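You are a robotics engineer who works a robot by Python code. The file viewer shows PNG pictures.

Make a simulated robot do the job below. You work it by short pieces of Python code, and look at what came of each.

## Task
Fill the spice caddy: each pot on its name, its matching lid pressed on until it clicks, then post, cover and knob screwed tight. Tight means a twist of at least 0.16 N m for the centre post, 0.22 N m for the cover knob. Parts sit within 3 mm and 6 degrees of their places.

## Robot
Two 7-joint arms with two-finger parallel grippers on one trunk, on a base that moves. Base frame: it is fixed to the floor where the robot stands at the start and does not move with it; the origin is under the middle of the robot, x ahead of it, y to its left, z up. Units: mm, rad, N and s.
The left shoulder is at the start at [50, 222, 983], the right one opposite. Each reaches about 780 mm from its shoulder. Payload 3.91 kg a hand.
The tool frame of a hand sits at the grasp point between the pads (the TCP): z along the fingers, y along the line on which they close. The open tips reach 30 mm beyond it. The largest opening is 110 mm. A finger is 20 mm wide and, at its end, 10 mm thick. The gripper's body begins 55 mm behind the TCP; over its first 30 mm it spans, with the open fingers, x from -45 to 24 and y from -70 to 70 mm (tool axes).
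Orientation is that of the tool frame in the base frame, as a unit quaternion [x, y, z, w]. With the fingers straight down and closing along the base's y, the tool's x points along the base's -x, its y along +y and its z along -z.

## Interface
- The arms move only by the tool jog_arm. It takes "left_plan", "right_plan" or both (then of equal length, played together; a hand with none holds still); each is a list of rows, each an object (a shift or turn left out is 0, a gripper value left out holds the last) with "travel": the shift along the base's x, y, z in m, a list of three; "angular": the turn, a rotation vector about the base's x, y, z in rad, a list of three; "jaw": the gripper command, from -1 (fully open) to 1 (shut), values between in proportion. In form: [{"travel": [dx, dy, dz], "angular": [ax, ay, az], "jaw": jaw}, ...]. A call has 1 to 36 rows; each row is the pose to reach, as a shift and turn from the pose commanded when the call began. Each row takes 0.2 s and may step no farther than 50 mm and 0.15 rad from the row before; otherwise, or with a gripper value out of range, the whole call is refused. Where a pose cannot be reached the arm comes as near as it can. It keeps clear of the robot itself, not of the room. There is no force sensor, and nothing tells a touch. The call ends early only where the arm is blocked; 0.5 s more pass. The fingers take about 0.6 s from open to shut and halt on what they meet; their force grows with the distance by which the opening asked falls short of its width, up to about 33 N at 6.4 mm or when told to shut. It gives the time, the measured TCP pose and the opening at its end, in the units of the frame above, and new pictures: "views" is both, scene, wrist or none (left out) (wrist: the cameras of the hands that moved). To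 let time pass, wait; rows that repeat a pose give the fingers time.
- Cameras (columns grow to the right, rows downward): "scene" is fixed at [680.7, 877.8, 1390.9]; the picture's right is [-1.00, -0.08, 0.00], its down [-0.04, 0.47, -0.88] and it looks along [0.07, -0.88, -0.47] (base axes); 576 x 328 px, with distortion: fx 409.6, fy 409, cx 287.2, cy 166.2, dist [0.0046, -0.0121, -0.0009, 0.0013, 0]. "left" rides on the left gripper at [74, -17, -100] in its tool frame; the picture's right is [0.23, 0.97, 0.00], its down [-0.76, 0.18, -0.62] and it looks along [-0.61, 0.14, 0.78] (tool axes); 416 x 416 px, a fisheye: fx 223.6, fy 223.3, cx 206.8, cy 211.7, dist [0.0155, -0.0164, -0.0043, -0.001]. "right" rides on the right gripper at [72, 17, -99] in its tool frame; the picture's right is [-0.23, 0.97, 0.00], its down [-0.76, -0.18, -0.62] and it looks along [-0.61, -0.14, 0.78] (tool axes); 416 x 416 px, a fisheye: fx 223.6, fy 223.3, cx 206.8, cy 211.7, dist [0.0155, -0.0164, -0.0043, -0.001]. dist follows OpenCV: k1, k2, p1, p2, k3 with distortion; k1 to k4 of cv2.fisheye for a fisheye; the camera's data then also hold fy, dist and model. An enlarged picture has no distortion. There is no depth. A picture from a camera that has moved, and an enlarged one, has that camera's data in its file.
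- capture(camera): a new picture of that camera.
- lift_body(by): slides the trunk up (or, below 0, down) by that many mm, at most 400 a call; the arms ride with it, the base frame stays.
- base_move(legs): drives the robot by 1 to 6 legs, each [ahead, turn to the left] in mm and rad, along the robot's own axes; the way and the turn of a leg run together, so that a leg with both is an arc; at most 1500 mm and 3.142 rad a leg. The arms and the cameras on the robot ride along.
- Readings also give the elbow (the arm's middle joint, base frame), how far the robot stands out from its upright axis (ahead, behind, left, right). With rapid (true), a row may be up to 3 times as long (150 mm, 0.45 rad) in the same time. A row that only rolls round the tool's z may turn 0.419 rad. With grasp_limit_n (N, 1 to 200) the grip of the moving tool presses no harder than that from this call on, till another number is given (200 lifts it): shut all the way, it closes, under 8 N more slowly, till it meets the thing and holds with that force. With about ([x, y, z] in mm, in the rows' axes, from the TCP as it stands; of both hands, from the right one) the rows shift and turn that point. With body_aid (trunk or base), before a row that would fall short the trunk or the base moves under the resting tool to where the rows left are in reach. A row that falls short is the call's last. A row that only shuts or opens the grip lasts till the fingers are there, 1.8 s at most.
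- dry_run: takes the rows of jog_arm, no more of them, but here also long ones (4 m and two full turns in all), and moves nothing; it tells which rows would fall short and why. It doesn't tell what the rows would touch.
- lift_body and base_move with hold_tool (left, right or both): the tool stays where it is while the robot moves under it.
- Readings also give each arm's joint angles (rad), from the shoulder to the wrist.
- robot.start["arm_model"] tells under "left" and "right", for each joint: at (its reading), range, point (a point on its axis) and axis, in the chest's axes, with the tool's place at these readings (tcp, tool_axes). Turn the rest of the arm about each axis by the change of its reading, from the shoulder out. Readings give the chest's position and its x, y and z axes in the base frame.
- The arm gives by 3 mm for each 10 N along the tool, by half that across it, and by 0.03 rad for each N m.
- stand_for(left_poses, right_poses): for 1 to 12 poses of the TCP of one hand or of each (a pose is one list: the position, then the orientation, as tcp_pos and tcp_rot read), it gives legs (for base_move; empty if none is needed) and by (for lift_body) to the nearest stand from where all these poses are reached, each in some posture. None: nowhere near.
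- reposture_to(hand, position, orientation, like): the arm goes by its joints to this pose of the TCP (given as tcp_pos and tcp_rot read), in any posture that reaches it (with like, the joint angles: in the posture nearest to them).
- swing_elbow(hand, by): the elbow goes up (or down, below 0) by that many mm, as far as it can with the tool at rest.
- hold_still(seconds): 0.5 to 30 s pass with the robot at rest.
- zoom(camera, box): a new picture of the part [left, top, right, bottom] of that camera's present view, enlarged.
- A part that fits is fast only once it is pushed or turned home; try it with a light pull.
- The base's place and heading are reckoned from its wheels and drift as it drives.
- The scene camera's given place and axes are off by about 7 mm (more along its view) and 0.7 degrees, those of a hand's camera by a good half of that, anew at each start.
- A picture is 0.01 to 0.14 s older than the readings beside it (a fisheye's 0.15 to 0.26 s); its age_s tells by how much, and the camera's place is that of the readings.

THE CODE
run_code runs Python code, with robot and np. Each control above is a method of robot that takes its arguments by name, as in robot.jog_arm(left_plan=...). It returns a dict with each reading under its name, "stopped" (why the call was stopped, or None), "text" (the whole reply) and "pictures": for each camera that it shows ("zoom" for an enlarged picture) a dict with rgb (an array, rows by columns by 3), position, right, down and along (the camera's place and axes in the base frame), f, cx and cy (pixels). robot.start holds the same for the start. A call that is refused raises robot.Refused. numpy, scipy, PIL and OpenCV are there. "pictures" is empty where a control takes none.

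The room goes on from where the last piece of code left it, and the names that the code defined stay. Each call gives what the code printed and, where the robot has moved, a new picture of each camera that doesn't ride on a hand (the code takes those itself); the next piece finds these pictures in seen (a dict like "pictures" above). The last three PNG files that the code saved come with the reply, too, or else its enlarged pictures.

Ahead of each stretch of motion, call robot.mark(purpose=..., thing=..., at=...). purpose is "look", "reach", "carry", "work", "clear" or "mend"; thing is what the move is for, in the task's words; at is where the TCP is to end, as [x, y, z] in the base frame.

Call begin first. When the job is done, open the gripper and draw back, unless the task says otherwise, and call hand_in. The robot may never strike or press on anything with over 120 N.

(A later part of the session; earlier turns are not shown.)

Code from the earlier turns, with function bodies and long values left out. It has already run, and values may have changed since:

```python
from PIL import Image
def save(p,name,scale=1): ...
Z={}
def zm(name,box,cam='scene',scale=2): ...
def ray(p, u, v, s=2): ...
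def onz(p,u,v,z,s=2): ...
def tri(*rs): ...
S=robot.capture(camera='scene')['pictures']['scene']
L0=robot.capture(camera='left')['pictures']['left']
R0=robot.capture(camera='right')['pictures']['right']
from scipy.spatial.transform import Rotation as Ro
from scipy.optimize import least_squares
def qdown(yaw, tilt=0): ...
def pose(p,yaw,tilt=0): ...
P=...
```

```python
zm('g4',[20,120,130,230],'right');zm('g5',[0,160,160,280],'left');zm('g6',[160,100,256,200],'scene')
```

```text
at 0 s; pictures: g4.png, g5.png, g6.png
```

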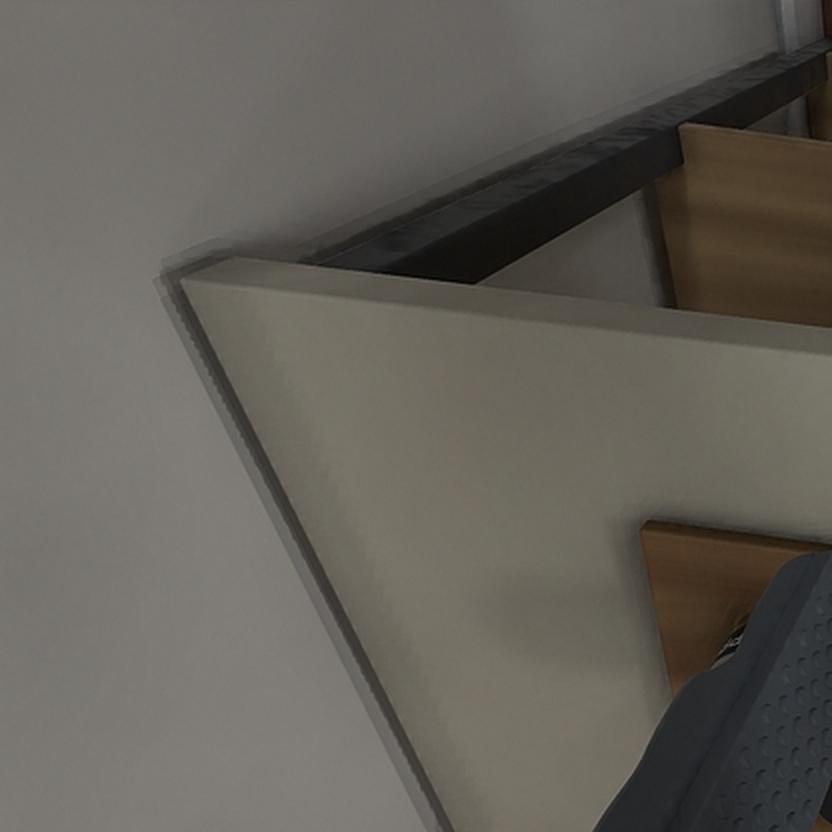

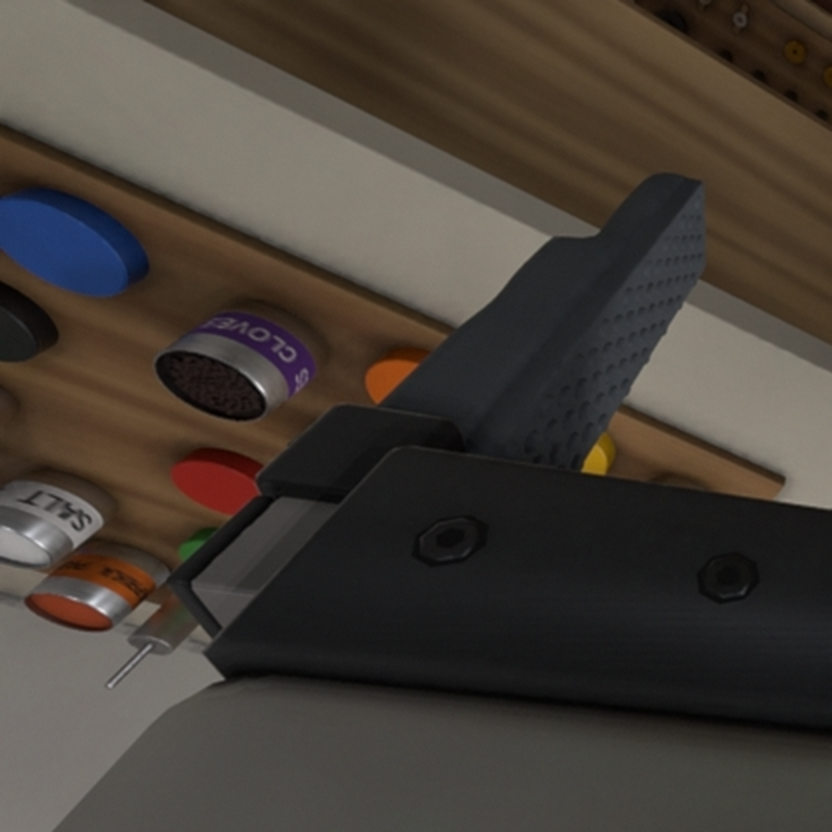

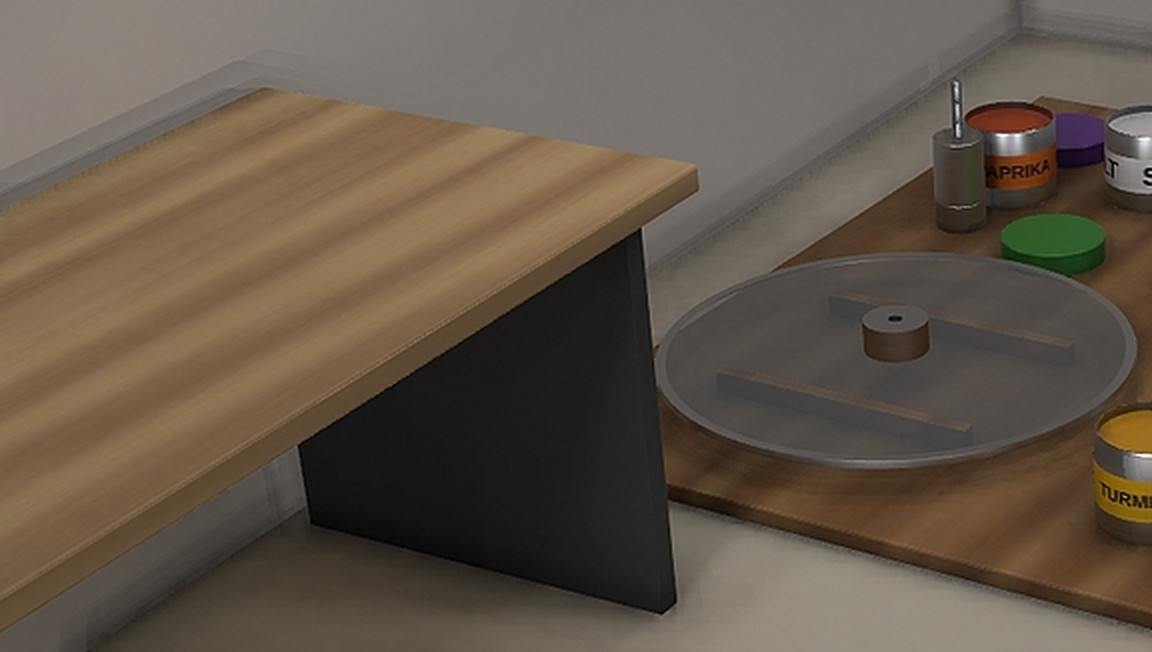

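```python
def camR(p): return np.array([p['right'],p['down'],p['along']],float).T
def adj(p,d):
    # d: 6 vector in camera axes (mm, rad)
    R=camR(p); U,_,Vt=np.linalg.svd(R); R=U@Vt
    q=dict(p); q['position']=np.array(p['position'],float)+R@d[:3]; R2=R@Ro.from_rotvec(d[3:]).as_matrix()
    q['right'],q['down'],q['along']=R2.T; return q
def proj(p,X,s=2):
    X=np.atleast_2d(X); c=(X-p['position'])@camR(p)
    x=c[:,0]/c[:,2];y=c[:,1]/c[:,2]
    if p.get('model')=='fisheye':
        r=np.hypot(c[:,0],c[:,1]); th=np.arctan2(r,c[:,2]);k=p['dist']
        td=th*(1+k[0]*th**2+k[1]*th**4+k[2]*th**6+k[3]*th**8); x=c[:,0]/np.maximum(r,1e-9)*td;y=c[:,1]/np.maximum(r,1e-9)*td
    elif p.get('dist') is not None:
        k=p['dist'];r2=x*x+y*y;g=1+k[0]*r2+k[1]*r2**2+k[4]*r2**3
        x,y=x*g+2*k[2]*x*y+k[3]*(r2+2*x*x),y*g+k[2]*(r2+2*y*y)+2*k[3]*x*y
    u=x*p['f']+p['cx'];v=y*p.get('fy',p['f'])+p['cy']
    return np.c_[(u+.5)*s-.5,(v+.5)*s-.5]
camof=lambda k:'left' if k in('g5','k1') else 'right' if k in('r1','r2','r3','g4','k2') else 'scene'
obs={'blue':[('s2',872,357),('r1',349,381),('g5',58,245)],'black':[('s2',630,251),('r1',215,565)],
'cloves':[('s2',719,355),('r1',638,529),('g5',211,386)],'orange':[('s3',893,202),('r2',184,376)],'yellow':[('s3',771,342),('r2',423,406)],
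'stud':[('s5',547,372),('r3',434,397)],'tcorner':[('g3',783,248),('g4',182,281)],'bcorner':[('g3',431,345),('g4',641,530)],
'pin':[('s1',195,155),('g5',111,685)],'paprika':[('s1',295,218),('g5',69,612)],'legcorner':[('g6',668,613),('r3',383,590)]}
known=[('g1',314,402,(377.5,-274-55,1019)),('g1',431,562,(377.5,-274+63,1019)),('g2',360,283,(340.8,26.3-55,1013.2)),('g2',582,560,(340.8,26.3+63,1013.2))]
names=list(obs); X0=np.array([tri(*[ray(Z[k],u,v) for k,u,v in obs[n]])[0] for n in names])
def res(x):
    D={'scene':x[:6],'right':x[6:12],'left':x[12:18]}; X=x[18:].reshape(-1,3); r=[]
    for n,Xi in zip(names,X):
        for k,u,v in obs[n]: r+=list((proj(adj(Z[k],D[camof(k)]),Xi)[0]-(u,v))/(3 if n!='legcorner' else 8))
    for k,u,v,Xi in known: r+=list((proj(adj(Z[k],D['scene']),np.array(Xi))[0]-(u,v))/5)
    r+=list(D['scene']/[5,5,9,.009,.009,.009]);r+=list(D['right']/[2.5,2.5,4,.005,.005,.005]);r+=list(D['left']/[2.5,2.5,4,.005,.005,.005])
    z=[X[names.index(n)][2] for n in('blue','black','orange','yellow')]; r+=list((np.array(z)-np.mean(z))/.3)
    r.append((X[names.index('cloves')][2]-X[names.index('paprika')][2])/.3); r.append((X[names.index('tcorner')][2]-X[names.index('legcorner')][2])/1)
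    return np.array(r)
sol=least_squares(res,np.r_[np.zeros(18),X0.ravel()],x_scale='jac')
np.set_printoptions(precision=4);print(sol.x[:18].reshape(3,6),sol.cost);np.set_printoptions(precision=1);print(sol.fun)
for n,X in zip(names,sol.x[18:].reshape(-1,3)):print(n,X)
DS=sol.x[:6].copy();DR=sol.x[6:12].copy();DL=sol.x[12:18].copy()
```

```text
[[-15.2374  22.9294  18.7761   0.0201   0.0094  -0.0399]
 [  5.0059  -4.9484  28.6927   0.0132  -0.0183  -0.0072]
 [ -0.6188  -4.5973   3.4443   0.0149   0.0137   0.0015]] 454.7927236679022
[-3.4  7.1 -3.1 -2.5 -0.2  0.6 -0.7  6.5 -2.6  1.2  0.1  3.7 -0.   1.9 -1.7 -1.6  0.6 -2.1  1.1  0.5  1.7 -7.1  4.3  1.9 -1.4 -1.6  0.8 -3.9  2.5
 -9.   3.  -0.6 -0.1 -0.2  0.1 -0.3 -0.1 -0.9  0.8 -1.4  0.8 -2.4  1.7  1.2  1.5 15.2 -8.5  0.   0.1  1.8 -0.6  0.9  0.4  1.4 -0.9 -0.3 -3.   4.6
  2.1  2.2  1.  -4.4  2.  -2.   7.2  2.6 -3.7 -1.4 -0.2 -1.8  0.9  3.   2.7  0.3  2.7  1.6 -0.9 -3.4  0.7 -6.8]
blue [ 534.5 -408.1  814.1]
black [ 597.5 -476.5  813.8]
cloves [ 581.3 -334.8  846.1]
orange [ 597.5 -263.2  813. ]
yellow [ 628.8 -190.4  812.3]
stud [868.  224.  776.6]
tcorner [ 334.5 -549.9  846.7]
bcorner [ 445.5 -489.9  822.8]
pin [ 868.4 -476.9  875.7]
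paprika [ 841.8 -514.4  845.9]
legcorner [881.8 126.7 853.5]
at 0 s; pictures: none, as the robot has not moved
```

```python
obs['legcorner']=[('S',279,905),('r3',383,590)]
Z['S']=dict(S); 
obs['legcorner']=[('S',(279+.5)/3*2-.5,(905+.5)/3*2-.5),('r3',383,590)]
names=list(obs); X0=np.array([tri(*[ray(Z[k],u,v) for k,u,v in obs[n]])[0] for n in names])
sol=least_squares(res,np.r_[np.zeros(18),X0.ravel()],x_scale='jac')
np.set_printoptions(precision=4);print(sol.x[:18].reshape(3,6),sol.cost);np.set_printoptions(precision=1);print(sol.fun)
for n,X in zip(names,sol.x[18:].reshape(-1,3)):print(n,X)
DS=sol.x[:6].copy();DR=sol.x[6:12].copy();DL=sol.x[12:18].copy()
```

```text
[[-1.3885 -2.9001  4.6993  0.011  -0.0119  0.0046]
 [-0.3143 -0.992  -7.1197 -0.0007 -0.0001  0.0046]
 [ 0.5093 -0.4244  2.6636  0.0015  0.0031  0.0004]] 6.959765587669745
[-0.2  0.3 -0.2 -0.5 -0.1  0.4  0.3  0.4 -0.1  0.5  0.1  0.1 -0.   0.4  0.2 -0.4  0.  -0.1  0.1  0.1 -0.1 -0.3  0.2 -0.2  0.   0.  -0.   0.1 -0.2
  0.1 -0.  -0.1 -0.3 -0.3  0.1 -0.5 -0.  -0.1  0.1 -0.1 -0.  -0.1  0.1 -0.1  0.3 -0.1  0.2  0.4  0.5 -0.3 -0.3 -0.2  0.9  0.4 -0.7 -0.1 -0.3 -0.6
  0.5  1.2 -1.3  0.5 -0.1 -0.4 -1.8 -0.1 -0.   0.9  0.2 -0.2  0.7  0.3  0.6  0.1  0.1  0.  -0.  -0.1  0.   0.1]
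blue [ 541.8 -413.5  820.6]
black [ 606.7 -486.   820.6]
cloves [ 590.1 -336.7  854.3]
orange [ 608.7 -259.1  820.5]
yellow [ 641.  -182.3  820.5]
stud [875.9 244.7 818.1]
tcorner [ 325.7 -623.9  799.9]
bcorner [ 450.3 -517.3  808.7]
pin [ 877.3 -483.4  891.4]
paprika [ 854.  -530.5  854.3]
legcorner [1108.8  329.   799.8]
at 0 s; pictures: none, as the robot has not moved
```

```python
def A(k): return adj(Z[k],{'scene':DS,'right':DR,'left':DL}[camof(k)])
M={}
for n,(k,u,v,z) in dict(paprika=('s1',295,218,854),salt=('s1',555,225,854),cumin=('s1',692,162,854),cardamom=('s1',871,217,854),pepper=('s2',932,150,854),cloves=('s2',719,355,854),turmeric=('s3',320,250,854),chilli=('s3',597,349,854),
  Lcloves=('s1',396,240,820.5),Lcardamom=('s1',374,435,820.5),Lchilli=('s1',686,490,820.5),Lpepper=('s2',630,251,820.5),Lcumin=('s2',872,357,820.5),Lsalt=('s3',542,218,820.5),Lpaprika=('s3',893,202,820.5),Lturmeric=('s3',771,342,820.5),
  knob=('s2',406,446,828),post=('s1',195,155,891),cover=('s4',563,288,840),stud=('s5',547,372,818),
  Sturmeric=('s5',604,162,820),Scumin=('s5',826,226,820),Spepper=('s5',906,392,820),Spaprika=('s6',774,347,820),Scloves=('s6',482,428,820),Ssalt=('s6',232,340,820),Scardamom=('s5',193,385,820),Schilli=('s5',352,222,820)).items():
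    M[n]=onz(A(k),u,v,z)
Sa=adj(S,DS)
e1=onz(A('g3'),783,248,800); e2=onz(Sa,928,980,800,3); e3=onz(A('g3'),581,648,800)
t=(e2-e1)[:2];t/=np.linalg.norm(t);nrm=np.array([t[1],-t[0]]);print('edge',e1,e2,e3,np.arctan2(nrm[1],nrm[0]),e1[:2]@nrm)
ab=lambda X:np.array([X[:2]@nrm,X[:2]@t])
for n,X in M.items():print(n,X,ab(X))
print('corner',ab(e1),'back',ab(onz(A('s1'),310,65,800)))
lf=onz(A('g6'),668,613,800);ln=onz(Sa,279,905,800,3);print('legs',ab(lf),ab(ln))
o,d=ray(A('g6'),628,236);print(tri((o,d),(lf,np.array([0,0,1.]))))
for z in (975,990,1000): print(z,ab(onz(A('g6'),696,166,z)),ab(onz(Sa,203,683,z,3)),ab(onz(A('g6'),262,88,z)))
def dia(k,u1,v1,u2,v2,z): return np.linalg.norm(onz(A(k),u1,v1,z)-onz(A(k),u2,v2,z))
print('pot',dia('s3',484,349,712,349,854),'lid',dia('s3',780,203,1006,208,820),'ring in',dia('s5',500,165,708,160,820),'ring out',dia('s5',488,165,720,160,820),'caddy',dia('s6',18,215,1056,110,832))
print('post',dia('s1',153,256,245,256,860),'pin',dia('s1',188,200,205,200,880),'hub',dia('s4',503,288,625,288,840),'cover',dia('s4',122,375,1007,335,824),'knob',dia('s2',340,455,474,455,826),'stud',dia('s5',532,378,563,378,818))
```

```text
edge [ 325.6 -623.9  800. ] [693.4 356.9 800. ] [ 433.  -331.4  800. ] -0.3588275920164962 523.9394205070482
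paprika [ 854.1 -531.2  854. ] [ 986.2 -197.5]
salt [ 774.4 -530.1  854. ] [ 911.2 -224.3]
cumin [ 735.2 -587.5  854. ] [ 894.6 -291.9]
cardamom [ 678.8 -542.6  854. ] [ 826.1 -269.6]
pepper [ 521.  -488.7  854. ] [ 659.4 -274.6]
cloves [ 590.2 -337.6  854. ] [ 671.1 -108.8]
turmeric [ 749.  -158.4  854. ] [756.9 114.7]
chilli [ 682.9 -113.9  854. ] [679.4 133.2]
Lcloves [ 830.2 -601.1  820.5] [ 988.4 -271.3]
Lcardamom [ 821.8 -443.9  820.5] [ 925.3 -127.1]
Lchilli [ 729.2 -410.3  820.5] [ 826.8 -128.1]
Lpepper [ 606.9 -487.1  820.5] [ 739.3 -243. ]
Lcumin [ 541.5 -414.4  820.5] [ 652.5 -197.8]
Lsalt [ 697.9 -244.1  820.5] [739.2  16.5]
Lpaprika [ 608.7 -259.   820.5] [660.9 -28.8]
Lturmeric [ 641.  -181.8  820.5] [664.   54.9]
knob [ 672.3 -330.7  828. ] [745.6 -73.5]
post [ 877.4 -484.2  891. ] [ 991.6 -145.3]
cover [ 883.9 -292.6  840. ] [930.4  36.5]
stud [876.  244.6 818. ] [734.3 536.6]
Sturmeric [878.4 170.5 820. ] [762.6 468.1]
Scumin [819.1 190.7 820. ] [700.  466.2]
Spepper [791.6 247.2 820. ] [654.3 509.4]
Spaprika [812.1 307.4 820. ] [652.4 573. ]
Scloves [868.9 334.6 820. ] [696.1 618.4]
Ssalt [928.5 314.2 820. ] [759.1 620.2]
Scardamom [955.9 257.1 820. ] [804.7 576.4]
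Schilli [935.1 197.8 820. ] [806.1 513.6]
corner [ 523.9 -469.8] back [1117.6 -464.5]
legs [917.7 260.4] [923.8 699. ]
(array([951.3, -78.2, 974.3]), [0.636939266786848, 0.6369392667869372])
975 [933.6 189. ] [926.3 700.9] [1165.3  189.3]
990 [912.  220.3] [904.9 713.7] [1135.3  220.6]
1000 [897.5 241.1] [890.7 722.2] [1115.3  241.4]
pot 51.83262995102732 lid 57.36674099788543 ring in 51.87021840076739 ring out 57.87890788385492 caddy 229.2413951562072
post 27.318977789585773 pin 4.996874987970355 hub 32.33812415306026 cover 233.88527287510942 knob 35.925394338613394 stud 7.194039601253426
at 0 s; pictures: none, as the robot has not moved
```

```python
AM=robot.start['arm_model']
def fk(q,side='right',full=False):
    m=AM[side]; T=np.eye(4); pts=[]
    for i in range(7):
        ax=np.array(m['axis'][i]);ax=ax/np.linalg.norm(ax);p=np.array(m['point'][i])
        pts.append(T[:3,:3]@p+T[:3,3])
        R=Ro.from_rotvec(ax*(q[i]-m['at'][i])).as_matrix();Ti=np.eye(4);Ti[:3,:3]=R;Ti[:3,3]=p-R@p;T=T@Ti
    pos=T[:3,:3]@np.array(m['tcp'])+T[:3,3]; Rm=T[:3,:3]@np.array(m['tool_axes']).T
    return (pos,Rm,pts) if full else (pos,Rm)
st=robot.start
print(st['right_tcp_pos'],st['right_tcp_rot'],st['right_joint angles'])
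d=robot.dry_run(right_plan=[{'travel':[0.0,-0.2,-0.2],'angular':[0,0,0]},{'travel':[-0.33,-0.12,-0.32],'angular':[0,0,0]},{'travel':[-0.45,-0.4,-0.32],'angular':[0,0,0]},{'travel':[-0.45,-0.53,-0.32],'angular':[0,0,0]}])
print(d['text']); print(d.keys())
```

```text
[377.5, -274.0, 1049.0] [0.0, 1.0, 0.001, 0.0] [-0.286, 2.395, 0.672, 1.693, -0.761, 1.669, -2.573]
right hand would fall short: row 2, 3, 4 (row 2: joint 4, 7 at its end (1 is at the shoulder); short by 108.0 mm and 0.0 rad; no clear posture reaches the last pose from here; it does with the tool turned by [-0.524, 0.0, 0.0] rad about the base axes; with body_aid the robot looks for a place from which the rows are in reach)
dict_keys(['stopped', 'text', 'right hand would fall short', 'pictures'])
at 0 s; pictures: scene
```

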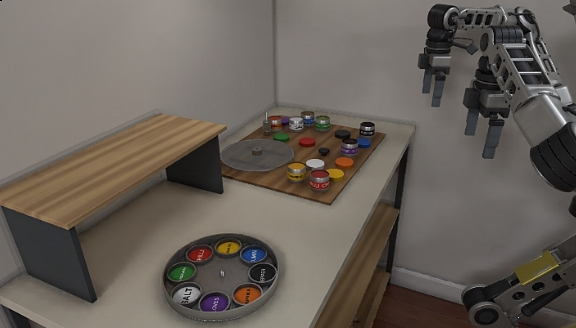

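```python
RNG={s:np.array(AM[s]['range']) for s in AM}
def ik(pos,Rm,q0,side='right',elbow=None,w=0.02):
    lo,hi=RNG[side].T
    def f(q):
        p,R,pts=fk(q,side,True)
        r=np.r_[(p-pos),200*Ro.from_matrix(R@Rm.T).as_rotvec(),0.3*(q-q0)]
        if elbow is not None: r=np.r_[r,w*(pts[3]-elbow)]
        return r
    s=least_squares(f,np.clip(q0,lo+1e-3,hi-1e-3),bounds=(lo,hi)); p,R,pts=fk(s.x,side,True)
    return s.x,np.linalg.norm(p-pos),pts[3]
# zero pose geometry
p,R,pts=fk(np.zeros(7),'right',True);print(p,np.array(pts),R)
np.set_printoptions(precision=2)
for i in range(7):
    q=np.zeros(7);q[3]=1.0 if i in(2,) else 0; q[5]=1.0 if i==4 else 0;q[i]+=0.5;p,R,pts=fk(q,'right',True);print(i,p,R[:,0])
```

```text
[  50.1 -222.2 -775.6] [[  50.  -157.8    0. ]
 [  50.  -222.2    0. ]
 [  50.  -222.1  -89.3]
 [  70.1 -222.2 -297.6]
 [  50.1 -222.2 -389.8]
 [  50.  -222.2 -585.6]
 [  50.  -222.2 -640.6]] [[-1. -0. -0.]
 [-0.  1. -0.]
 [ 0. -0. -1.]]
0 [ 421.89 -222.21 -680.61] [-0.88 -0.   -0.48]
1 [  50.06 -594.04 -680.64] [-1. -0.  0.]
2 [ 411.11 -419.36 -572.69] [-0.47  0.26 -0.84]
3 [ 281.65 -222.17 -726.67] [-0.88 -0.   -0.48]
4 [ 190.4  -298.79 -688.22] [-0.47  0.26 -0.84]
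5 [ 141.15 -222.18 -752.32] [-0.88 -0.   -0.48]
6 [  50.06 -222.22 -775.59] [-0.88  0.48  0.  ]
at 0 s; pictures: none, as the robot has not moved
```

```python
def Ry(a):c,s=np.cos(a),np.sin(a);return np.array([[c,0,s],[0,1,0],[-s,0,c]])
def Rx(a):c,s=np.cos(a),np.sin(a);return np.array([[1,0,0],[0,c,-s],[0,s,c]])
def Rz(a):c,s=np.cos(a),np.sin(a);return np.array([[c,-s,0],[s,c,0],[0,0,1]])
T0=np.diag([-1.,1,-1]);SH=np.array([50,-222.2,0]);U0=np.array([20,0,-297.6]);F0=np.array([-20,0,-288.0])
def fk2(q):
    R3=Ry(-q[0])@Rx(-q[1])@Rz(q[2]);R4=R3@Ry(-q[3]);R7=R4@Rz(q[4])@Ry(-q[5])@Rz(q[6])
    E=SH+R3@U0;W=E+R4@F0;return W+R7@np.array([0,0,-190.]),R7@T0,E
qr=np.array(st['right_joint angles']);print(fk(qr)[0],fk(qr)[1]);
for sg in [(1,1,1),(-1,1,1),(1,-1,1),(1,1,-1),(-1,-1,-1),(-1,-1,1),(-1,1,-1),(1,-1,-1)]:
    q=qr.copy();q[[2,4,6]]*=sg;print(sg,fk2(q)[0],fk2(q)[1][:,0])
```

```text
[ 376.78 -273.38   65.83] [[-1. -0.  0.]
 [-0.  1. -0.]
 [-0. -0. -1.]]
(1, 1, 1) [ 350.7  -373.09  -22.77] [-0.93  0.28  0.25]
(-1, 1, 1) [ 260.09 -123.49  244.6 ] [-0.6  -0.51 -0.61]
(1, -1, 1) [ 155.83 -522.9  -109.94] [-0.63 -0.19  0.75]
(1, 1, -1) [ 350.7  -373.09  -22.77] [-0.13  0.19  0.97]
(-1, -1, -1) [ 376.75 -273.3    65.81] [-1. -0. -0.]
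(-1, -1, 1) [ 376.75 -273.3    65.81] [-0.42 -0.91  0.  ]
(-1, 1, -1) [ 260.09 -123.49  244.6 ] [-0.72 -0.53  0.46]
(1, -1, -1) [ 155.83 -522.9  -109.94] [-0.26  0.79  0.55]
at 0 s; pictures: none, as the robot has not moved
```

```python
def fk2(q):
    R3=Ry(-q[0])@Rx(-q[1])@Rz(-q[2]);R4=R3@Ry(-q[3]);R7=R4@Rz(-q[4])@Ry(-q[5])@Rz(-q[6])
    E=SH+R3@U0;W=E+R4@F0;return W+R7@np.array([0,0,-190.]),R7@T0,E
wrap=lambda a:(a+np.pi)%(2*np.pi)-np.pi
LO,HI=RNG['right'].T
def ika(pos,Rm,sw):
    # sw: swivel, 0 = elbow straight up, + = elbow to the right of the shoulder-wrist line
    W=pos-Rm[:,2]*190;v=W-SH;d=np.linalg.norm(v);l1,l2=np.linalg.norm(U0),np.linalg.norm(F0)
    c=(d*d-l1*l1-l2*l2)/(2*l1*l2)
    if abs(c)>1:return []
    q4=np.arccos(c)+0.1364
    n=v/d;up=np.array([0,0,1.])-n*n[2];up/=np.linalg.norm(up);rt=np.cross(n,up)
    e=up*np.cos(sw)+rt*np.sin(sw)
    v0=U0+Ry(-q4)@F0;n0=v0/np.linalg.norm(v0);e0=U0-n0*(U0@n0);e0/=np.linalg.norm(e0)
    R3=np.c_[n,e,np.cross(n,e)]@np.c_[n0,e0,np.cross(n0,e0)].T
    a=Ro.from_matrix(R3).as_euler('YXZ');Rw=(R3@Ry(-q4)).T@Rm@T0;b=Ro.from_matrix(Rw).as_euler('ZYZ');out=[]
    for A_ in (a,np.array([a[0]+np.pi,np.pi-a[1],a[2]+np.pi])):
        for B_ in (b,np.array([b[0]+np.pi,-b[1],b[2]+np.pi])):
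            q=wrap(np.r_[-A_,q4,-B_]);out.append(q)
    return out
def marg(q,skip7=False):
    m=np.minimum(q-LO,HI-q);return m[:6].min() if skip7 else m.min()
TH=np.arctan2(nrm[1],nrm[0])
def tochest(X,stand):
    x,y,h,cz=stand;return Rz(-h)@(np.array(X)-[x,y,cz])
def standfrom(sa,sb,hd,cz):
    h=TH+np.radians(hd);s=nrm*sa+t*sb;c=s-(Rz(h)@SH)[:2];return (c[0],c[1],h,cz)
def scan(X,stand,yaw=0,tilt=0):
    P=tochest(X,stand);Rm=Rz(-stand[2])@qdown(yaw,tilt).as_matrix();s=''
    for sw in np.radians(np.arange(-120,121,15)):
        qs=[q for q in ika(P,Rm,sw) if marg(q,True)>0.03]
        s+='.' if not qs else ('A' if abs(qs[0][1])<np.pi/2 else 'B') if len({abs(q[1])<np.pi/2 for q in qs})==1 else '2'
    return np.linalg.norm(P-Rm[:,2]*190-SH),s
stand=standfrom(505,110,70,1130);print(stand,ab(np.array(stand[:2])))
for n,X in M.items():
    z=839 if n[0]=='L' else 870
    print('%-10s'%n,'%.0f %s'%scan([X[0],X[1],z],stand),' high %.0f %s'%scan([X[0],X[1],940],stand))
```

```text
(np.float64(310.14109908875844), np.float64(32.14526300627358), np.float64(0.8629028843795343), 1130) [279.1  139.01]
paprika    575 ....2....BBBBBBB2  high 571 AAA22BBBBBBBBBBBB
salt       531 AAAA2BBBBBBBBBBB2  high 526 AAA22BBBBBBBBBBBB
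cumin      564 BB2BB.....BBBBBBB  high 560 BBB.....BBBBBBBBB
cardamom   502 ...2....BBB.....A  high 497 .AA2..BBBB.......
pepper     420 ................A  high 414 ..B..............
cloves     284 AAAA22BB........A  high 275 .AAA22B..........
turmeric   261 AAAAAAAA2BBBBBB2A  high 252 .AAAAAAA...BBBBB.
chilli     189 .................  high 176 .................
Lcloves    624 .................  high 616 .................
Lcardamom  493 AAAAA22BBBBBBBBB2  high 483 AAAA222BBBBBBBBBB
Lchilli    413 AAAA222BBBBB....A  high 400 AAAA222BB........
Lpepper    436 ..AAB...BB......A  high 424 AAA22BBB.........
Lcumin     356 ..AAB...........A  high 341 .AA22............
Lsalt      272 AAAAA222BBBB....A  high 252 .AAAAAAA.........
Lpaprika   232 AAAAA22BBB......A  high 209 .................
Lturmeric  196 .................  high 168 .................
knob       311 AAAA222BBB......A  high 303 .AAA222..........
post       554 AAAAA22BBBBBBBBB2  high 549 AAAA222BBBBBBBBBB
cover      437 AAAAA2222BBBBBB22  high 432 AAAA2222BBBBBBBB2
stud       489 .....A.....AAAAAA  high 484 .....A......AAAAA
Sturmeric  447 .....A.....BAAAAA  high 441 .....A.....B2AAAA
Scumin     412 ...........BAAAAA  high 406 ...........B2AAAA
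Spepper    432 ...........AAAAAA  high 426 ............2AAAA
Spaprika   491 ...........AAAAAA  high 486 ...........AAAAAA
Scloves    548 A...AA.....AAAAAA  high 543 .....A.....AAAAAA
Ssalt      574 AAAAAA.....AAAAAA  high 570 AAAAAA.....AAAAAA
Scardamom  559 AAAAAA.....AAAAAA  high 554 AAAAAA.....AAAAAA
Schilli    508 AAAAAA......AAAAA  high 504 AAAAAA.....BAAAAA
at 0 s; pictures: none, as the robot has not moved
```

```python
def scanA(X,stand,yaw=0,tilt=0):
    P=tochest(X,stand);Rm=Rz(-stand[2])@qdown(yaw,tilt).as_matrix();s=''
    for sw in np.radians(np.arange(-60,121,10)):
        qs=[q for q in ika(P,Rm,sw) if marg(q,True)>0.03 and q[2]<0.5 and q[0]>1.0]
        s+='.' if not qs else ('A' if abs(qs[0][1])<np.pi/2 else 'b')
    return np.linalg.norm(P-Rm[:,2]*190-SH),s
print(np.array([q for q in ika(np.array([500,-100,-250.]),T0,1.2) if marg(q)>0]))
def scanA(X,stand,yaw=0,tilt=0):
    P=tochest(X,stand);Rm=Rz(-stand[2])@qdown(yaw,tilt).as_matrix();s=''
    for sw in np.radians(np.arange(-60,121,10)):
        qs=[q for q in ika(P,Rm,sw) if marg(q,True)>0.03 and q[2]>-0.3 and q[0]>0.8]
        s+='.' if not qs else ('A' if abs(qs[0][1])<np.pi/2 else 'b')
    return np.linalg.norm(P-Rm[:,2]*190-SH),s
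sts=[standfrom(460,110,20,1130),standfrom(470,110,32,1130),standfrom(485,110,45,1130)]
for n,X in M.items():
    z=839 if n[0]=='L' else 870
    print('%-10s'%n,*['| %.0f %s %s'%(*scanA([X[0],X[1],z],s_),scanA([X[0],X[1],940],s_)[1]) for s_ in sts])
```

```text
[[ 1.71  0.38 -1.99  1.42  1.77 -1.23  0.98]
 [ 1.71  0.38 -1.99  1.42 -1.37  1.23 -2.16]]
paprika    | 613 ................... ................... | 605 ................... ................... | 592 ................... ...................
salt       | 566 AAAA............... AAAAAA............. | 558 AAAAAA............. AAAAAAAAA.......... | 546 AAAAAAA............ AAAAAAA............
cumin      | 596 ................... ................... | 589 ................... AAAAAA............. | 578 AAAAAA............. AAAAAA.............
cardamom   | 532 AAAAAAAA........... AAAAAAAAAA......... | 525 AAAAAAAA........... AAAAAAA............ | 515 AAAAA.............. AAAAA..............
pepper     | 439 AAAAAA............. AAAAAA............. | 434 AAAAA.............. AAAAA.............. | 428 AAA................ AAA................
cloves     | 312 AAAAAAA............ AAAAAAA............ | 305 AAAAAA............. AAAAAA............. | 296 AAAAA.............. AAAAA..............
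turmeric   | 305 ..A................ ................... | 295 .AAA............... .AAAA.............. | 281 AAAAAAAA.A......... AAAAAAAA...........
chilli     | 231 ................... ................... | 222 ................... ................... | 208 ................... ...................
Lcloves    | 659 ................... ................... | 651 ................... ................... | 640 ................... ...................
Lcardamom  | 532 AAAA............... AAAAAA............. | 523 AAAAA.............. AAAAAAAA........... | 510 AAAAAAAAA.......... AAAAAAAA...........
Lchilli    | 449 AAAAAA............. AAAAAAAAA.......... | 441 AAAAAAAAA.......... AAAAAAAA........... | 429 AAAAAAA............ AAAAAA.............
Lpepper    | 461 AAAAAAAA........... AAAAAAA............ | 455 AAAAAA............. AAAAAA............. | 447 AAAA............... AAAA...............
Lcumin     | 377 AAAAAAA............ AAAAAA............. | 372 AAAAA.............. AAAAA.............. | 365 AAAA............... AAAA...............
Lsalt      | 311 AAAA............... AAAAAAA............ | 302 AAAAAAAAA.......... AAAAAAA............ | 289 AAAAAAAA........... AAAAAA.............
Lpaprika   | 264 AAAAAAAAA.......... AAAAAAA............ | 257 AAAAAAA............ AAAAAA............. | 246 AAAAAA............. ...................
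Lturmeric  | 234 AAA................ ................... | 226 ................... ................... | 213 ................... ...................
knob       | 347 AAAAAAAAA.......... AAAAAAAA........... | 338 AAAAAAAA........... AAAAAAA............ | 326 AAAAAA............. AAAAAA.............
post       | 594 ................... ................... | 585 AAA................ AAAAA.............. | 572 AAAAA.............. AAAAAAAA...........
cover      | 481 AAAA............... AAAA............... | 471 AAAAA.............. AAAAAA............. | 457 AAAAAAA............ AAAAAAAAA..........
stud       | 512 ................... ................... | 507 ................... ................... | 499 ................... ...................
Sturmeric  | 474 ................... ................... | 468 ................... ................... | 458 ................... ...................
Scumin     | 435 ................... ................... | 430 ................... ................... | 422 ................... ...................
Spepper    | 450 ................... ................... | 445 ................... ................... | 439 ................... ...................
Spaprika   | 506 ................... ................... | 503 ................... ................... | 497 ................... ...................
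Scloves    | 565 ................... ................... | 561 ................... ................... | 555 ................... ...................
Ssalt      | 596 ................... ................... | 591 ................... ................... | 583 ................... ...................
Scardamom  | 584 ................... ................... | 578 ................... ................... | 570 ................... ...................
Schilli    | 536 ................... ................... | 530 ................... ................... | 520 ................... ...................
at 0 s; pictures: none, as the robot has not moved
```

```python
def scanA(X,stand,yaw=0,tilt=0):
    P=tochest(X,stand);Rm=Rz(-stand[2])@qdown(yaw,tilt).as_matrix();s=''
    for sw in np.radians(np.arange(-60,121,10)):
        qs=[q for q in ika(P,Rm,sw) if marg(q,True)>0.03 and q[2]<0.3 and q[0]>0.5]
        s+='.' if not qs else ('A' if abs(qs[0][1])<np.pi/2 else 'b')
    return np.linalg.norm(P-Rm[:,2]*190-SH),s
for n,X in M.items():
    z=839 if n[0]=='L' else 870
    print('%-10s'%n,*['| %.0f %s %s'%(*scanA([X[0],X[1],z],s_),scanA([X[0],X[1],940],s_)[1]) for s_ in sts])
```

```text
paprika    | 613 ................... ................... | 605 ................... ................... | 592 ................... ...................
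salt       | 566 ...........AAAAAAAA .............AAAAAA | 558 ................... ...............b... | 546 ..........bbbbbbbbb ...........bbbbbbbb
cumin      | 596 ................... ................... | 589 ................... .............AAAAAA | 578 ........bbbbbbbbbbb ..........bbbbbbbbb
cardamom   | 532 .............bb.... ..............bbbb. | 525 ...........bbbbbbbb ...........bbbbbbbb | 515 ........bbbbbbbbbbb .........bbbbbbbbbb
pepper     | 439 ..........bbbbbbbbb ..........bbbbbbbbb | 434 ........bbbbbbbbbbb .........bbbbbbbbbb | 428 .......bbb......... ...................
cloves     | 312 ...........bbbbbbbb ...........bbbbbbb. | 305 ..........bbbbbbb.. ...........bbbbbbb. | 296 .........b......... ...................
turmeric   | 305 ..............AA... ..............AAAA. | 295 ..............b.... ...............b... | 281 .............bbbbbb .............bbbbb.
chilli     | 231 ..............AA... ................... | 222 ................... ................... | 208 ................... ...................
Lcloves    | 659 ................... ................... | 651 ................... ................... | 640 ................... ...................
Lcardamom  | 532 ............AAAAAAA .............AAAAAA | 523 .............A..... ...............b... | 510 ...........bbbbbbbb ............bbbbbbb
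Lchilli    | 449 .............bb.... ..............bbbb. | 441 ...........bbbbbbbb ............bbbbbbb | 429 ..........bbbbbbbbb ..........bbbbbbbbb
Lpepper    | 461 ...........bbbbbbbb ...........bbbbbbbb | 455 .........bbbbbbbbbb ..........bbbbbbbbb | 447 ........bbbbbbbb... .........bbbbbbbbbb
Lcumin     | 377 ..........bbbbbbbbb ..........bbbbbbbb. | 372 .........bbbbbb.... ................... | 365 .......bbb......... ...................
Lsalt      | 311 .............bb.... ..............bbbb. | 302 ............bbbbbbb ............bbbbbb. | 289 ...........bbbbbbbb ...........bbbbbbb.
Lpaprika   | 264 ...........bbbbbbbb ...........bbbbbbb. | 257 ..........bbbbbbb.. ..........bbbbbbbb. | 246 .........bbbbb..... ...................
Lturmeric  | 234 .............bbb... ................... | 226 ................... ................... | 213 ................... ...................
knob       | 347 ............bbbbbbb ............bbbbbb. | 338 ...........bbbbbbbb ...........bbbbbbb. | 326 ..........bbbbbbbb. ..........bbbbbbbb.
post       | 594 ................... ................... | 585 ..........AAAAAAAAA ............AAAAAAA | 572 ............AA..... ...............b...
cover      | 481 ............AAAAAAA .............AAAAAA | 471 .............AAAA.. ..............AAAAA | 457 .............bbb... ..............bbbb.
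stud       | 512 .........AAAAAAAAAA ........AAAAAAAAAAA | 507 .........AAAAAAAAAA .........AAAAAAAAAA | 499 ..........AAAAAAAAA ..........AAAAAAAAA
Sturmeric  | 474 .........AAAAAAAAAA .........AAAAAAAAAA | 468 ..........AAAAAAAAA ..........AAAAAAAAA | 458 ..........AAAAAAAAA ..........AAAAAAAAA
Scumin     | 435 .........AAAAAAAAAA ........AAAAAAAAAAA | 430 .........AAAAAAAAAA .........AAAAAAAAAA | 422 ..........AAAAAAAAA ..........AAAAAAAAA
Spepper    | 450 .........AAAAAAAAAA ........AAAAAAAAAAA | 445 .........AAAAAAAAAA ........AAAAAAAAAAA | 439 ..........AAAAAAAAA .........AAAAAAAAAA
Spaprika   | 506 ...........AAAAAAAA ..........AAAAAAAAA | 503 .........AAAAAAAAAA ........AAAAAAAAAAA | 497 .........AAAAAAAAAA .........AAAAAAAAAA
Scloves    | 565 ................... ................... | 561 ..........AAAAAAAAA .........AAAAAAAAAA | 555 ..........AAAAAAAAA .........AAAAAAAAAA
Ssalt      | 596 ................... ................... | 591 ................... ................... | 583 ..........AAAAAAAAA ..........AAAAAAAAA
Scardamom  | 584 ................... ..............AAA.. | 578 ..........AAAAAAAAA ..........AAAAAAAAA | 570 ..........AAAAAAAAA ..........AAAAAAAAA
Schilli    | 536 .........AAAAAAAAAA .........AAAAAAAAAA | 530 ..........AAAAAAAAA ..........AAAAAAAAA | 520 ..........AAAAAAAAA ..........AAAAAAAAA
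at 0 s; pictures: none, as the robot has not moved
```

```python
print(np.array(AM['left']['axis']))
def mirror_test(stand,seq):
    # seq: list of (X, yaw in robot frame, tilt)
    p0=np.array(st['left_tcp_pos']);rows=[]
    for X,yaw in seq:
        P=tochest(X,stand);P=np.array([P[0],-P[1],P[2]+982.5])
        rows.append({'travel':list((P-p0)/1000),'angular':[0,0,-yaw]})
    return robot.dry_run(left_plan=rows)['text']
def up(n,z):return [M[n][0],M[n][1],z]
for s_,nm in ((standfrom(470,110,32,1130),'32'),(standfrom(485,110,45,1130),'45')):
  for it in ('pepper','cumin','cloves','Lchilli','Lcumin'):
    print(nm,it,mirror_test(s_,[(up('stud',930),0),(up('stud',870),0),(up('stud',930),0),([900,-50,930],-.5),(up(it,930),-1.5),(up(it,850),-1.5),(up(it,930),-1.5),([900,-50,930],-.5),(up('stud',930),0),(up('Scardamom',870),0)]))
```

```text
[[ 0.   -1.    0.  ]
 [-0.43  0.    0.9 ]
 [-0.87 -0.28 -0.41]
 [ 0.49 -0.31 -0.81]
 [-0.05  0.92 -0.38]
 [ 1.    0.05  0.  ]
 [ 0.    0.    1.  ]]
32 pepper every row is in reach
32 cumin left hand would fall short: row 7 (row 7: the arm is stretched; short by 80.0 mm and 0.0 rad; another posture of the arm reaches the last pose; with body_aid the robot looks for a place from which the rows are in reach)
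32 cloves every row is in reach
32 Lchilli every row is in reach
32 Lcumin every row is in reach
45 pepper left hand would fall short: row 5, 7, 8, 9, 10 (row 5: joint 2 at its end (1 is at the shoulder); short by 176.0 mm and 0.297 rad; another posture of the arm reaches the last pose; with body_aid the robot looks for a place from which the rows are in reach)
45 cumin every row is in reach
45 cloves left hand would fall short: row 5, 6, 7, 8, 9, 10 (row 5: joint 2 at its end (1 is at the shoulder); short by 63.0 mm and 0.14 rad; another posture of the arm reaches the last pose; with body_aid the robot looks for a place from which the rows are in reach)
45 Lchilli every row is in reach
45 Lcumin left hand would fall short: row 5, 6, 7, 8 (row 5: joint 2 at its end (1 is at the shoulder); short by 136.0 mm and 0.262 rad; another posture of the arm reaches the last pose; with body_aid the robot looks for a place from which the rows are in reach)
at 0 s; pictures: scene
```

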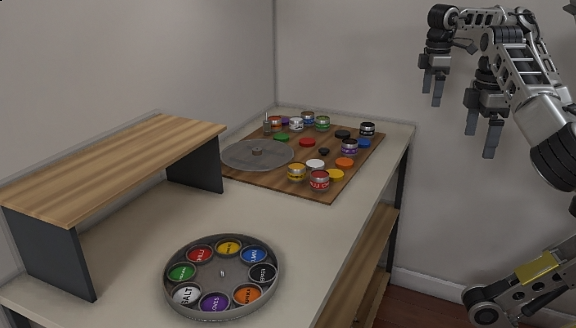

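```python
kr=tri(ray(A('k3'),670,594),ray(A('k1'),294,415));print('right knee inner hub',kr)
print('left knee inner hub',tri(ray(A('k2'),250,295),ray(A('k1'),478,470)))
print('left ankle inner hub',tri(ray(A('k2'),184,103),ray(A('k1'),538,158)))
def ony(p,u,v,y,s=2):
    o,d=ray(p,u,v,s); return o+d*(y-o[1])/d[1]
y0=kr[0][1]
for uv in [(832,487),(931,441),(1030,393),(575,590),(1140,240)]:print(uv,ony(A('k3'),*uv,y0))
print('knee outer',ony(A('k3'),540,490,-165), 'cover',ony(A('k3'),850,432,y0),ony(A('k3'),1035,330,y0))
zm('k4',[440,0,576,200],'scene');zm('k5',[120,0,260,60],'left')
```

```text
right knee inner hub (array([163.05, -71.52, 398.66]), [1.1168819645702872, 1.1168819645702435])
left knee inner hub (array([160.25,  74.71, 388.61]), [1.5337133318111054, 1.533713331811096])
left ankle inner hub (array([-91.18,  87.46,  91.26]), [0.6220340013626338, 0.6220340013627782])
(832, 487) [ 90.49 -71.52 490.66]
(931, 441) [ 45.84 -71.52 529.35]
(1030, 393) [  3.15 -71.52 568.13]
(575, 590) [216.95 -71.52 396.99]
(1140, 240) [-22.05 -71.52 676.96]
knee outer [ 209.13 -165.    385.41] cover [ 90.86 -71.52 532.92] [ 13.13 -71.52 612.83]
at 0 s; pictures: k4.png, k5.png
```

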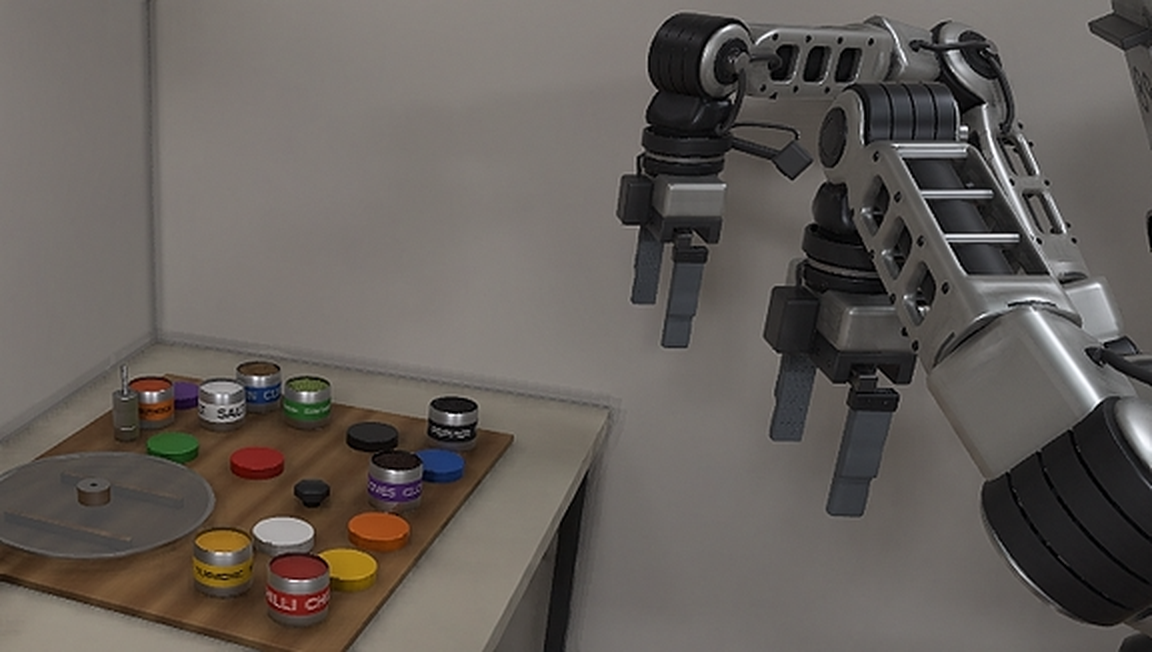

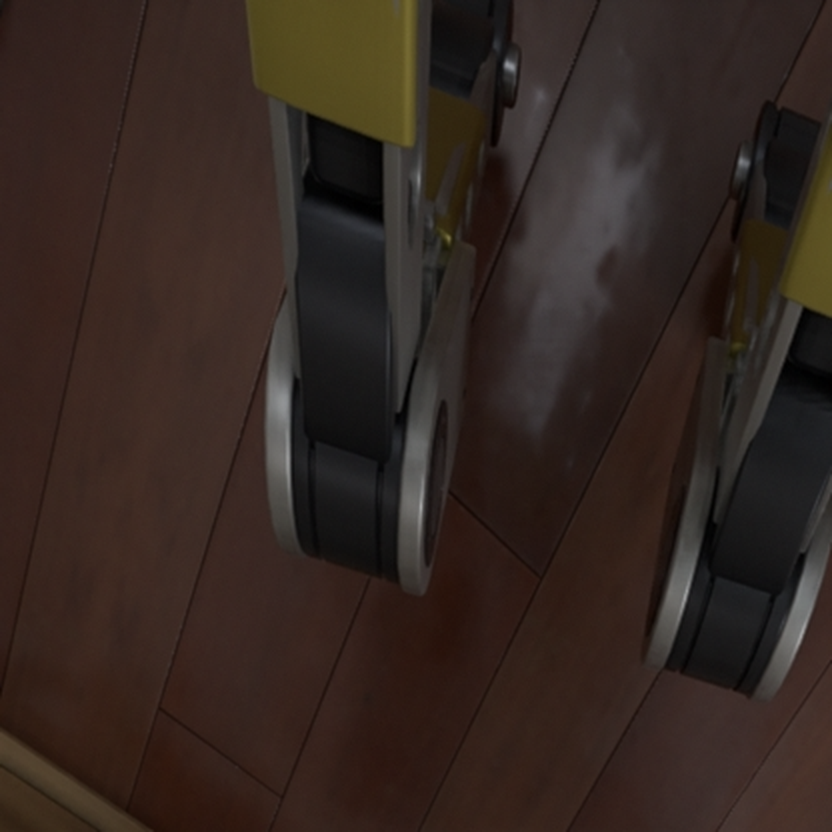

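```python
X=tri(ray(A('k3'),225,47),ray(A('g4'),681,125));print('mid shelf corner',X,ab(X[0]))
X=onz(A('k3'),170,434,0);print('foot',ab(X))
o,d=ray(A('k3'),180,371);print(tri((o,d),(X,np.array([0,0,1.]))))
X=onz(A('k2'),315,640,0);print('near foot',ab(X))
print('cabinet',ab(onz(A('k2'),465,288,0)),ab(onz(A('k2'),685,362,0)),ab(onz(A('k2'),610,0,0)))
```

```text
mid shelf corner (array([ 347.38, -603.94,  430.22]), [0.3256454927786462, 0.32564549277872423]) [ 537.34 -443.49]
foot [ 538.66 -447.43]
(array([ 346.69, -607.97,   76.4 ]), [0.5498389035273289, 0.5498389035275181])
near foot [544.93 747.66]
cabinet [-56.79 651.25] [ -31.91 1166.39] [-309.26  643.31]
at 0 s; pictures: none, as the robot has not moved
```

```python
robot.mark(purpose='reach',thing='spice pots',at=[377,-274,1249])
r=robot.lift_body(by=200);print(r['text'])
zm('k6',[120,0,300,110],'left');zm('k7',[200,0,350,80],'right');zm('k8',[400,100,576,328],'scene')
```

```text
time: 2.8
left_tcp_pos: [339.8, 26.3, 1242.4]
left_tcp_rot: [0.0, 1.0, 0.001, 0.0]
left_opening: 110.1
left_joint angles: [2.018, 0.286, -1.244, 1.635, -1.077, 1.958, -1.621]
left_elbow: [307.8, 290.2, 1316.8]
right_tcp_pos: [377.7, -272.8, 1247.6]
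right_tcp_rot: [0.0, 1.0, 0.001, 0.0]
right_opening: 109.8
right_joint angles: [-0.286, 2.395, 0.668, 1.696, -0.761, 1.665, -2.573]
right_elbow: [127.2, -415.4, 1397.9]
trunk travel left (down, up): [-425.0, 57.0]
robot x, y, heading: [-2.2, -1.1, 0.002]
stands out: [424.0, 293.0, 352.0, 490.0]
chest position: [0.4, 0.9, 1184.0]
chest axes: [[1.0, 0.0, 0.0001], [0.0, 1.0, 0.0], [-0.0001, 0.0, 1.0]]
at 3 s; pictures: scene, k6.png, k7.png, k8.png
```

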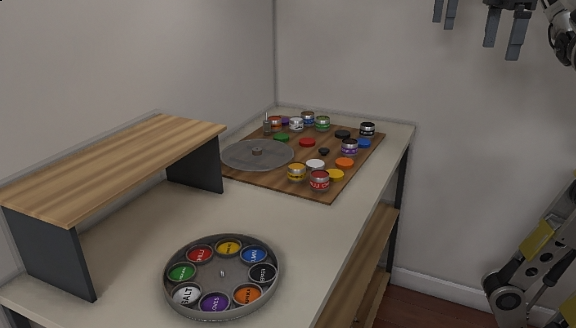

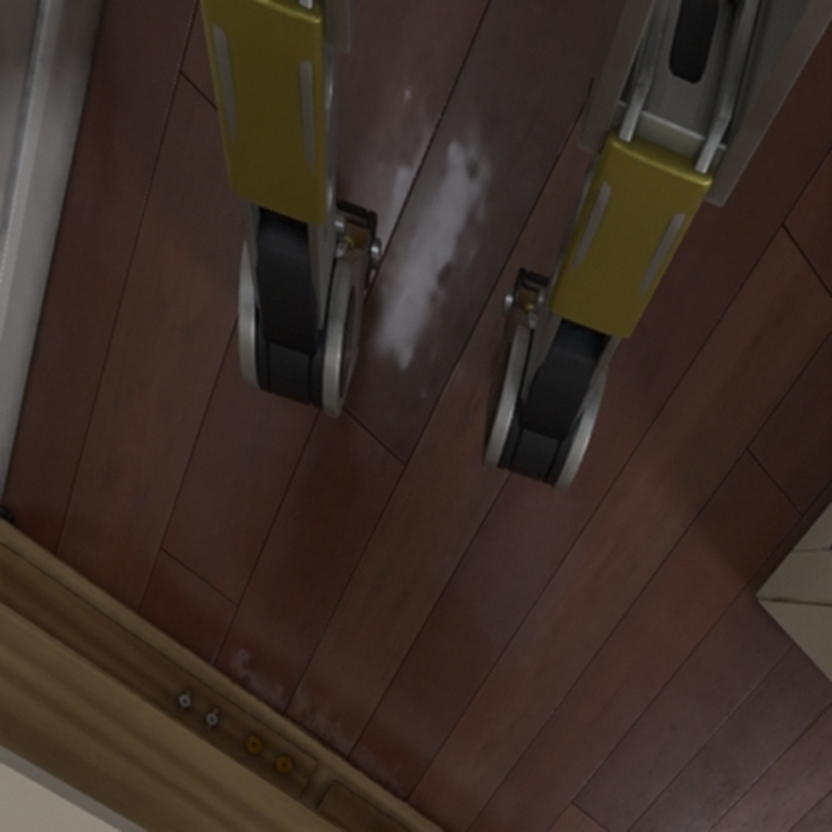

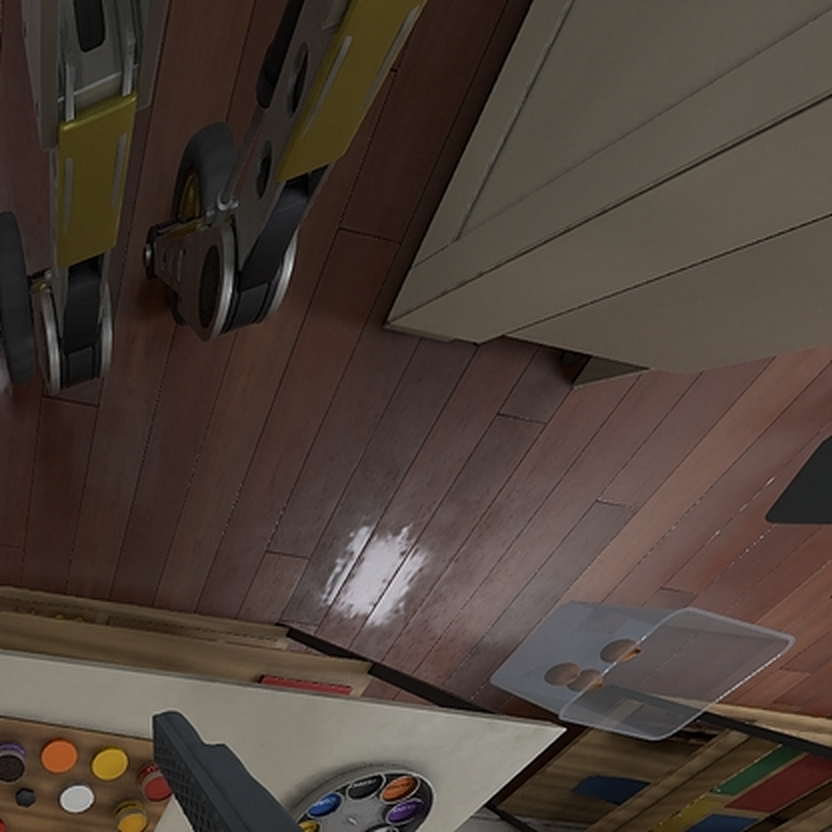

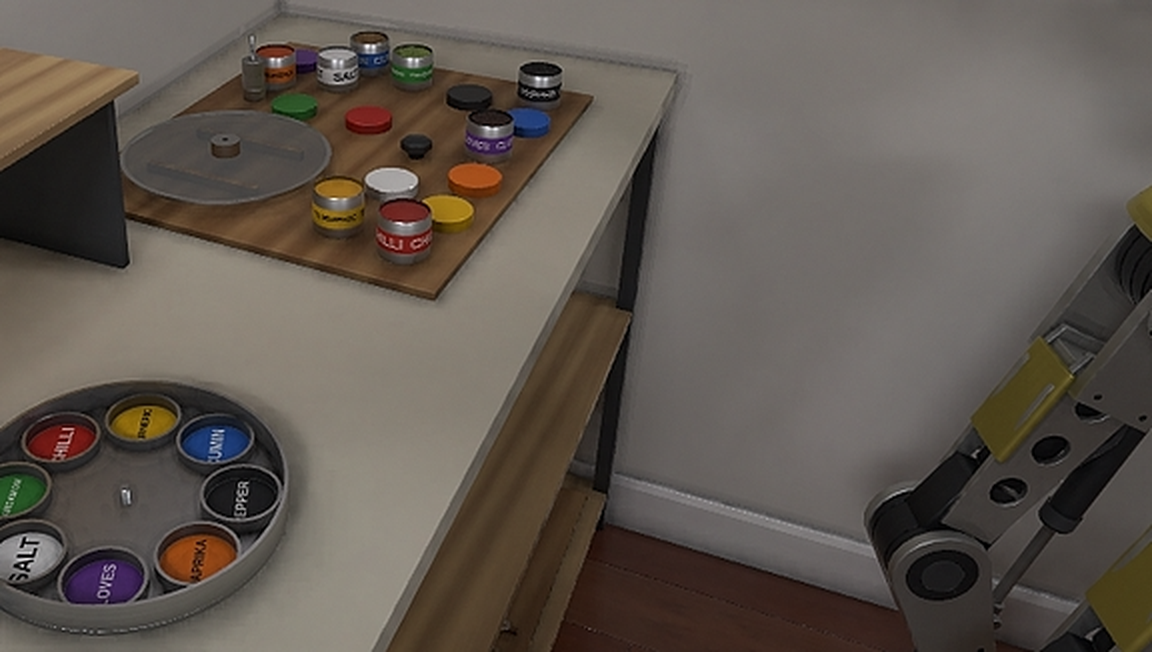

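```python
CAM={'k6':'left','k7':'right','k8':'scene'}
_c=camof
def camof(k): return CAM.get(k) or _c(k)
print('right knee',tri(ray(A('k8'),941,573),ray(A('k6'),350,340)))
print('left knee',tri(ray(A('k7'),210,283),ray(A('k6'),495,405)))
print('left ankle',tri(ray(A('k7'),149,252),ray(A('k6'),508,300)))
for y in (-170,-200,-230): print(y,ony(A('k7'),22,385,y),ony(A('k7'),8,212,y),ony(A('k7'),215,122,-y))
zm('k9',[130,0,290,60],'right');CAM['k9']='right'
R1=robot.capture(camera='right')['pictures']['right'];L1=robot.capture(camera='left')['pictures']['left']
Image.fromarray(np.hstack([L1['rgb'],R1['rgb']])).resize((1664,832),Image.LANCZOS).save('c.png')
```

```text
right knee (array([118.52, -68.6 , 473.1 ]), [0.07727456756050738, 0.07727456756062318])
left knee (array([119.84,  75.78, 455.26]), [4.7734109360253445, 4.773410936025369])
left ankle (array([-25.55,  89.82,  95.63]), [1.3142951893824437, 1.3142951893824697])
-170 [  29.37 -170.   -253.75] [-107.85 -170.    158.89] [-101.02  170.    187.04]
-200 [ 124.63 -200.    312.51] [  35.83 -200.    579.55] [-129.28  200.    104.87]
-230 [ 219.89 -230.    878.76] [ 179.5  -230.   1000.22] [-157.54  230.     22.71]
at 3 s; pictures: k9.png, c.png
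```

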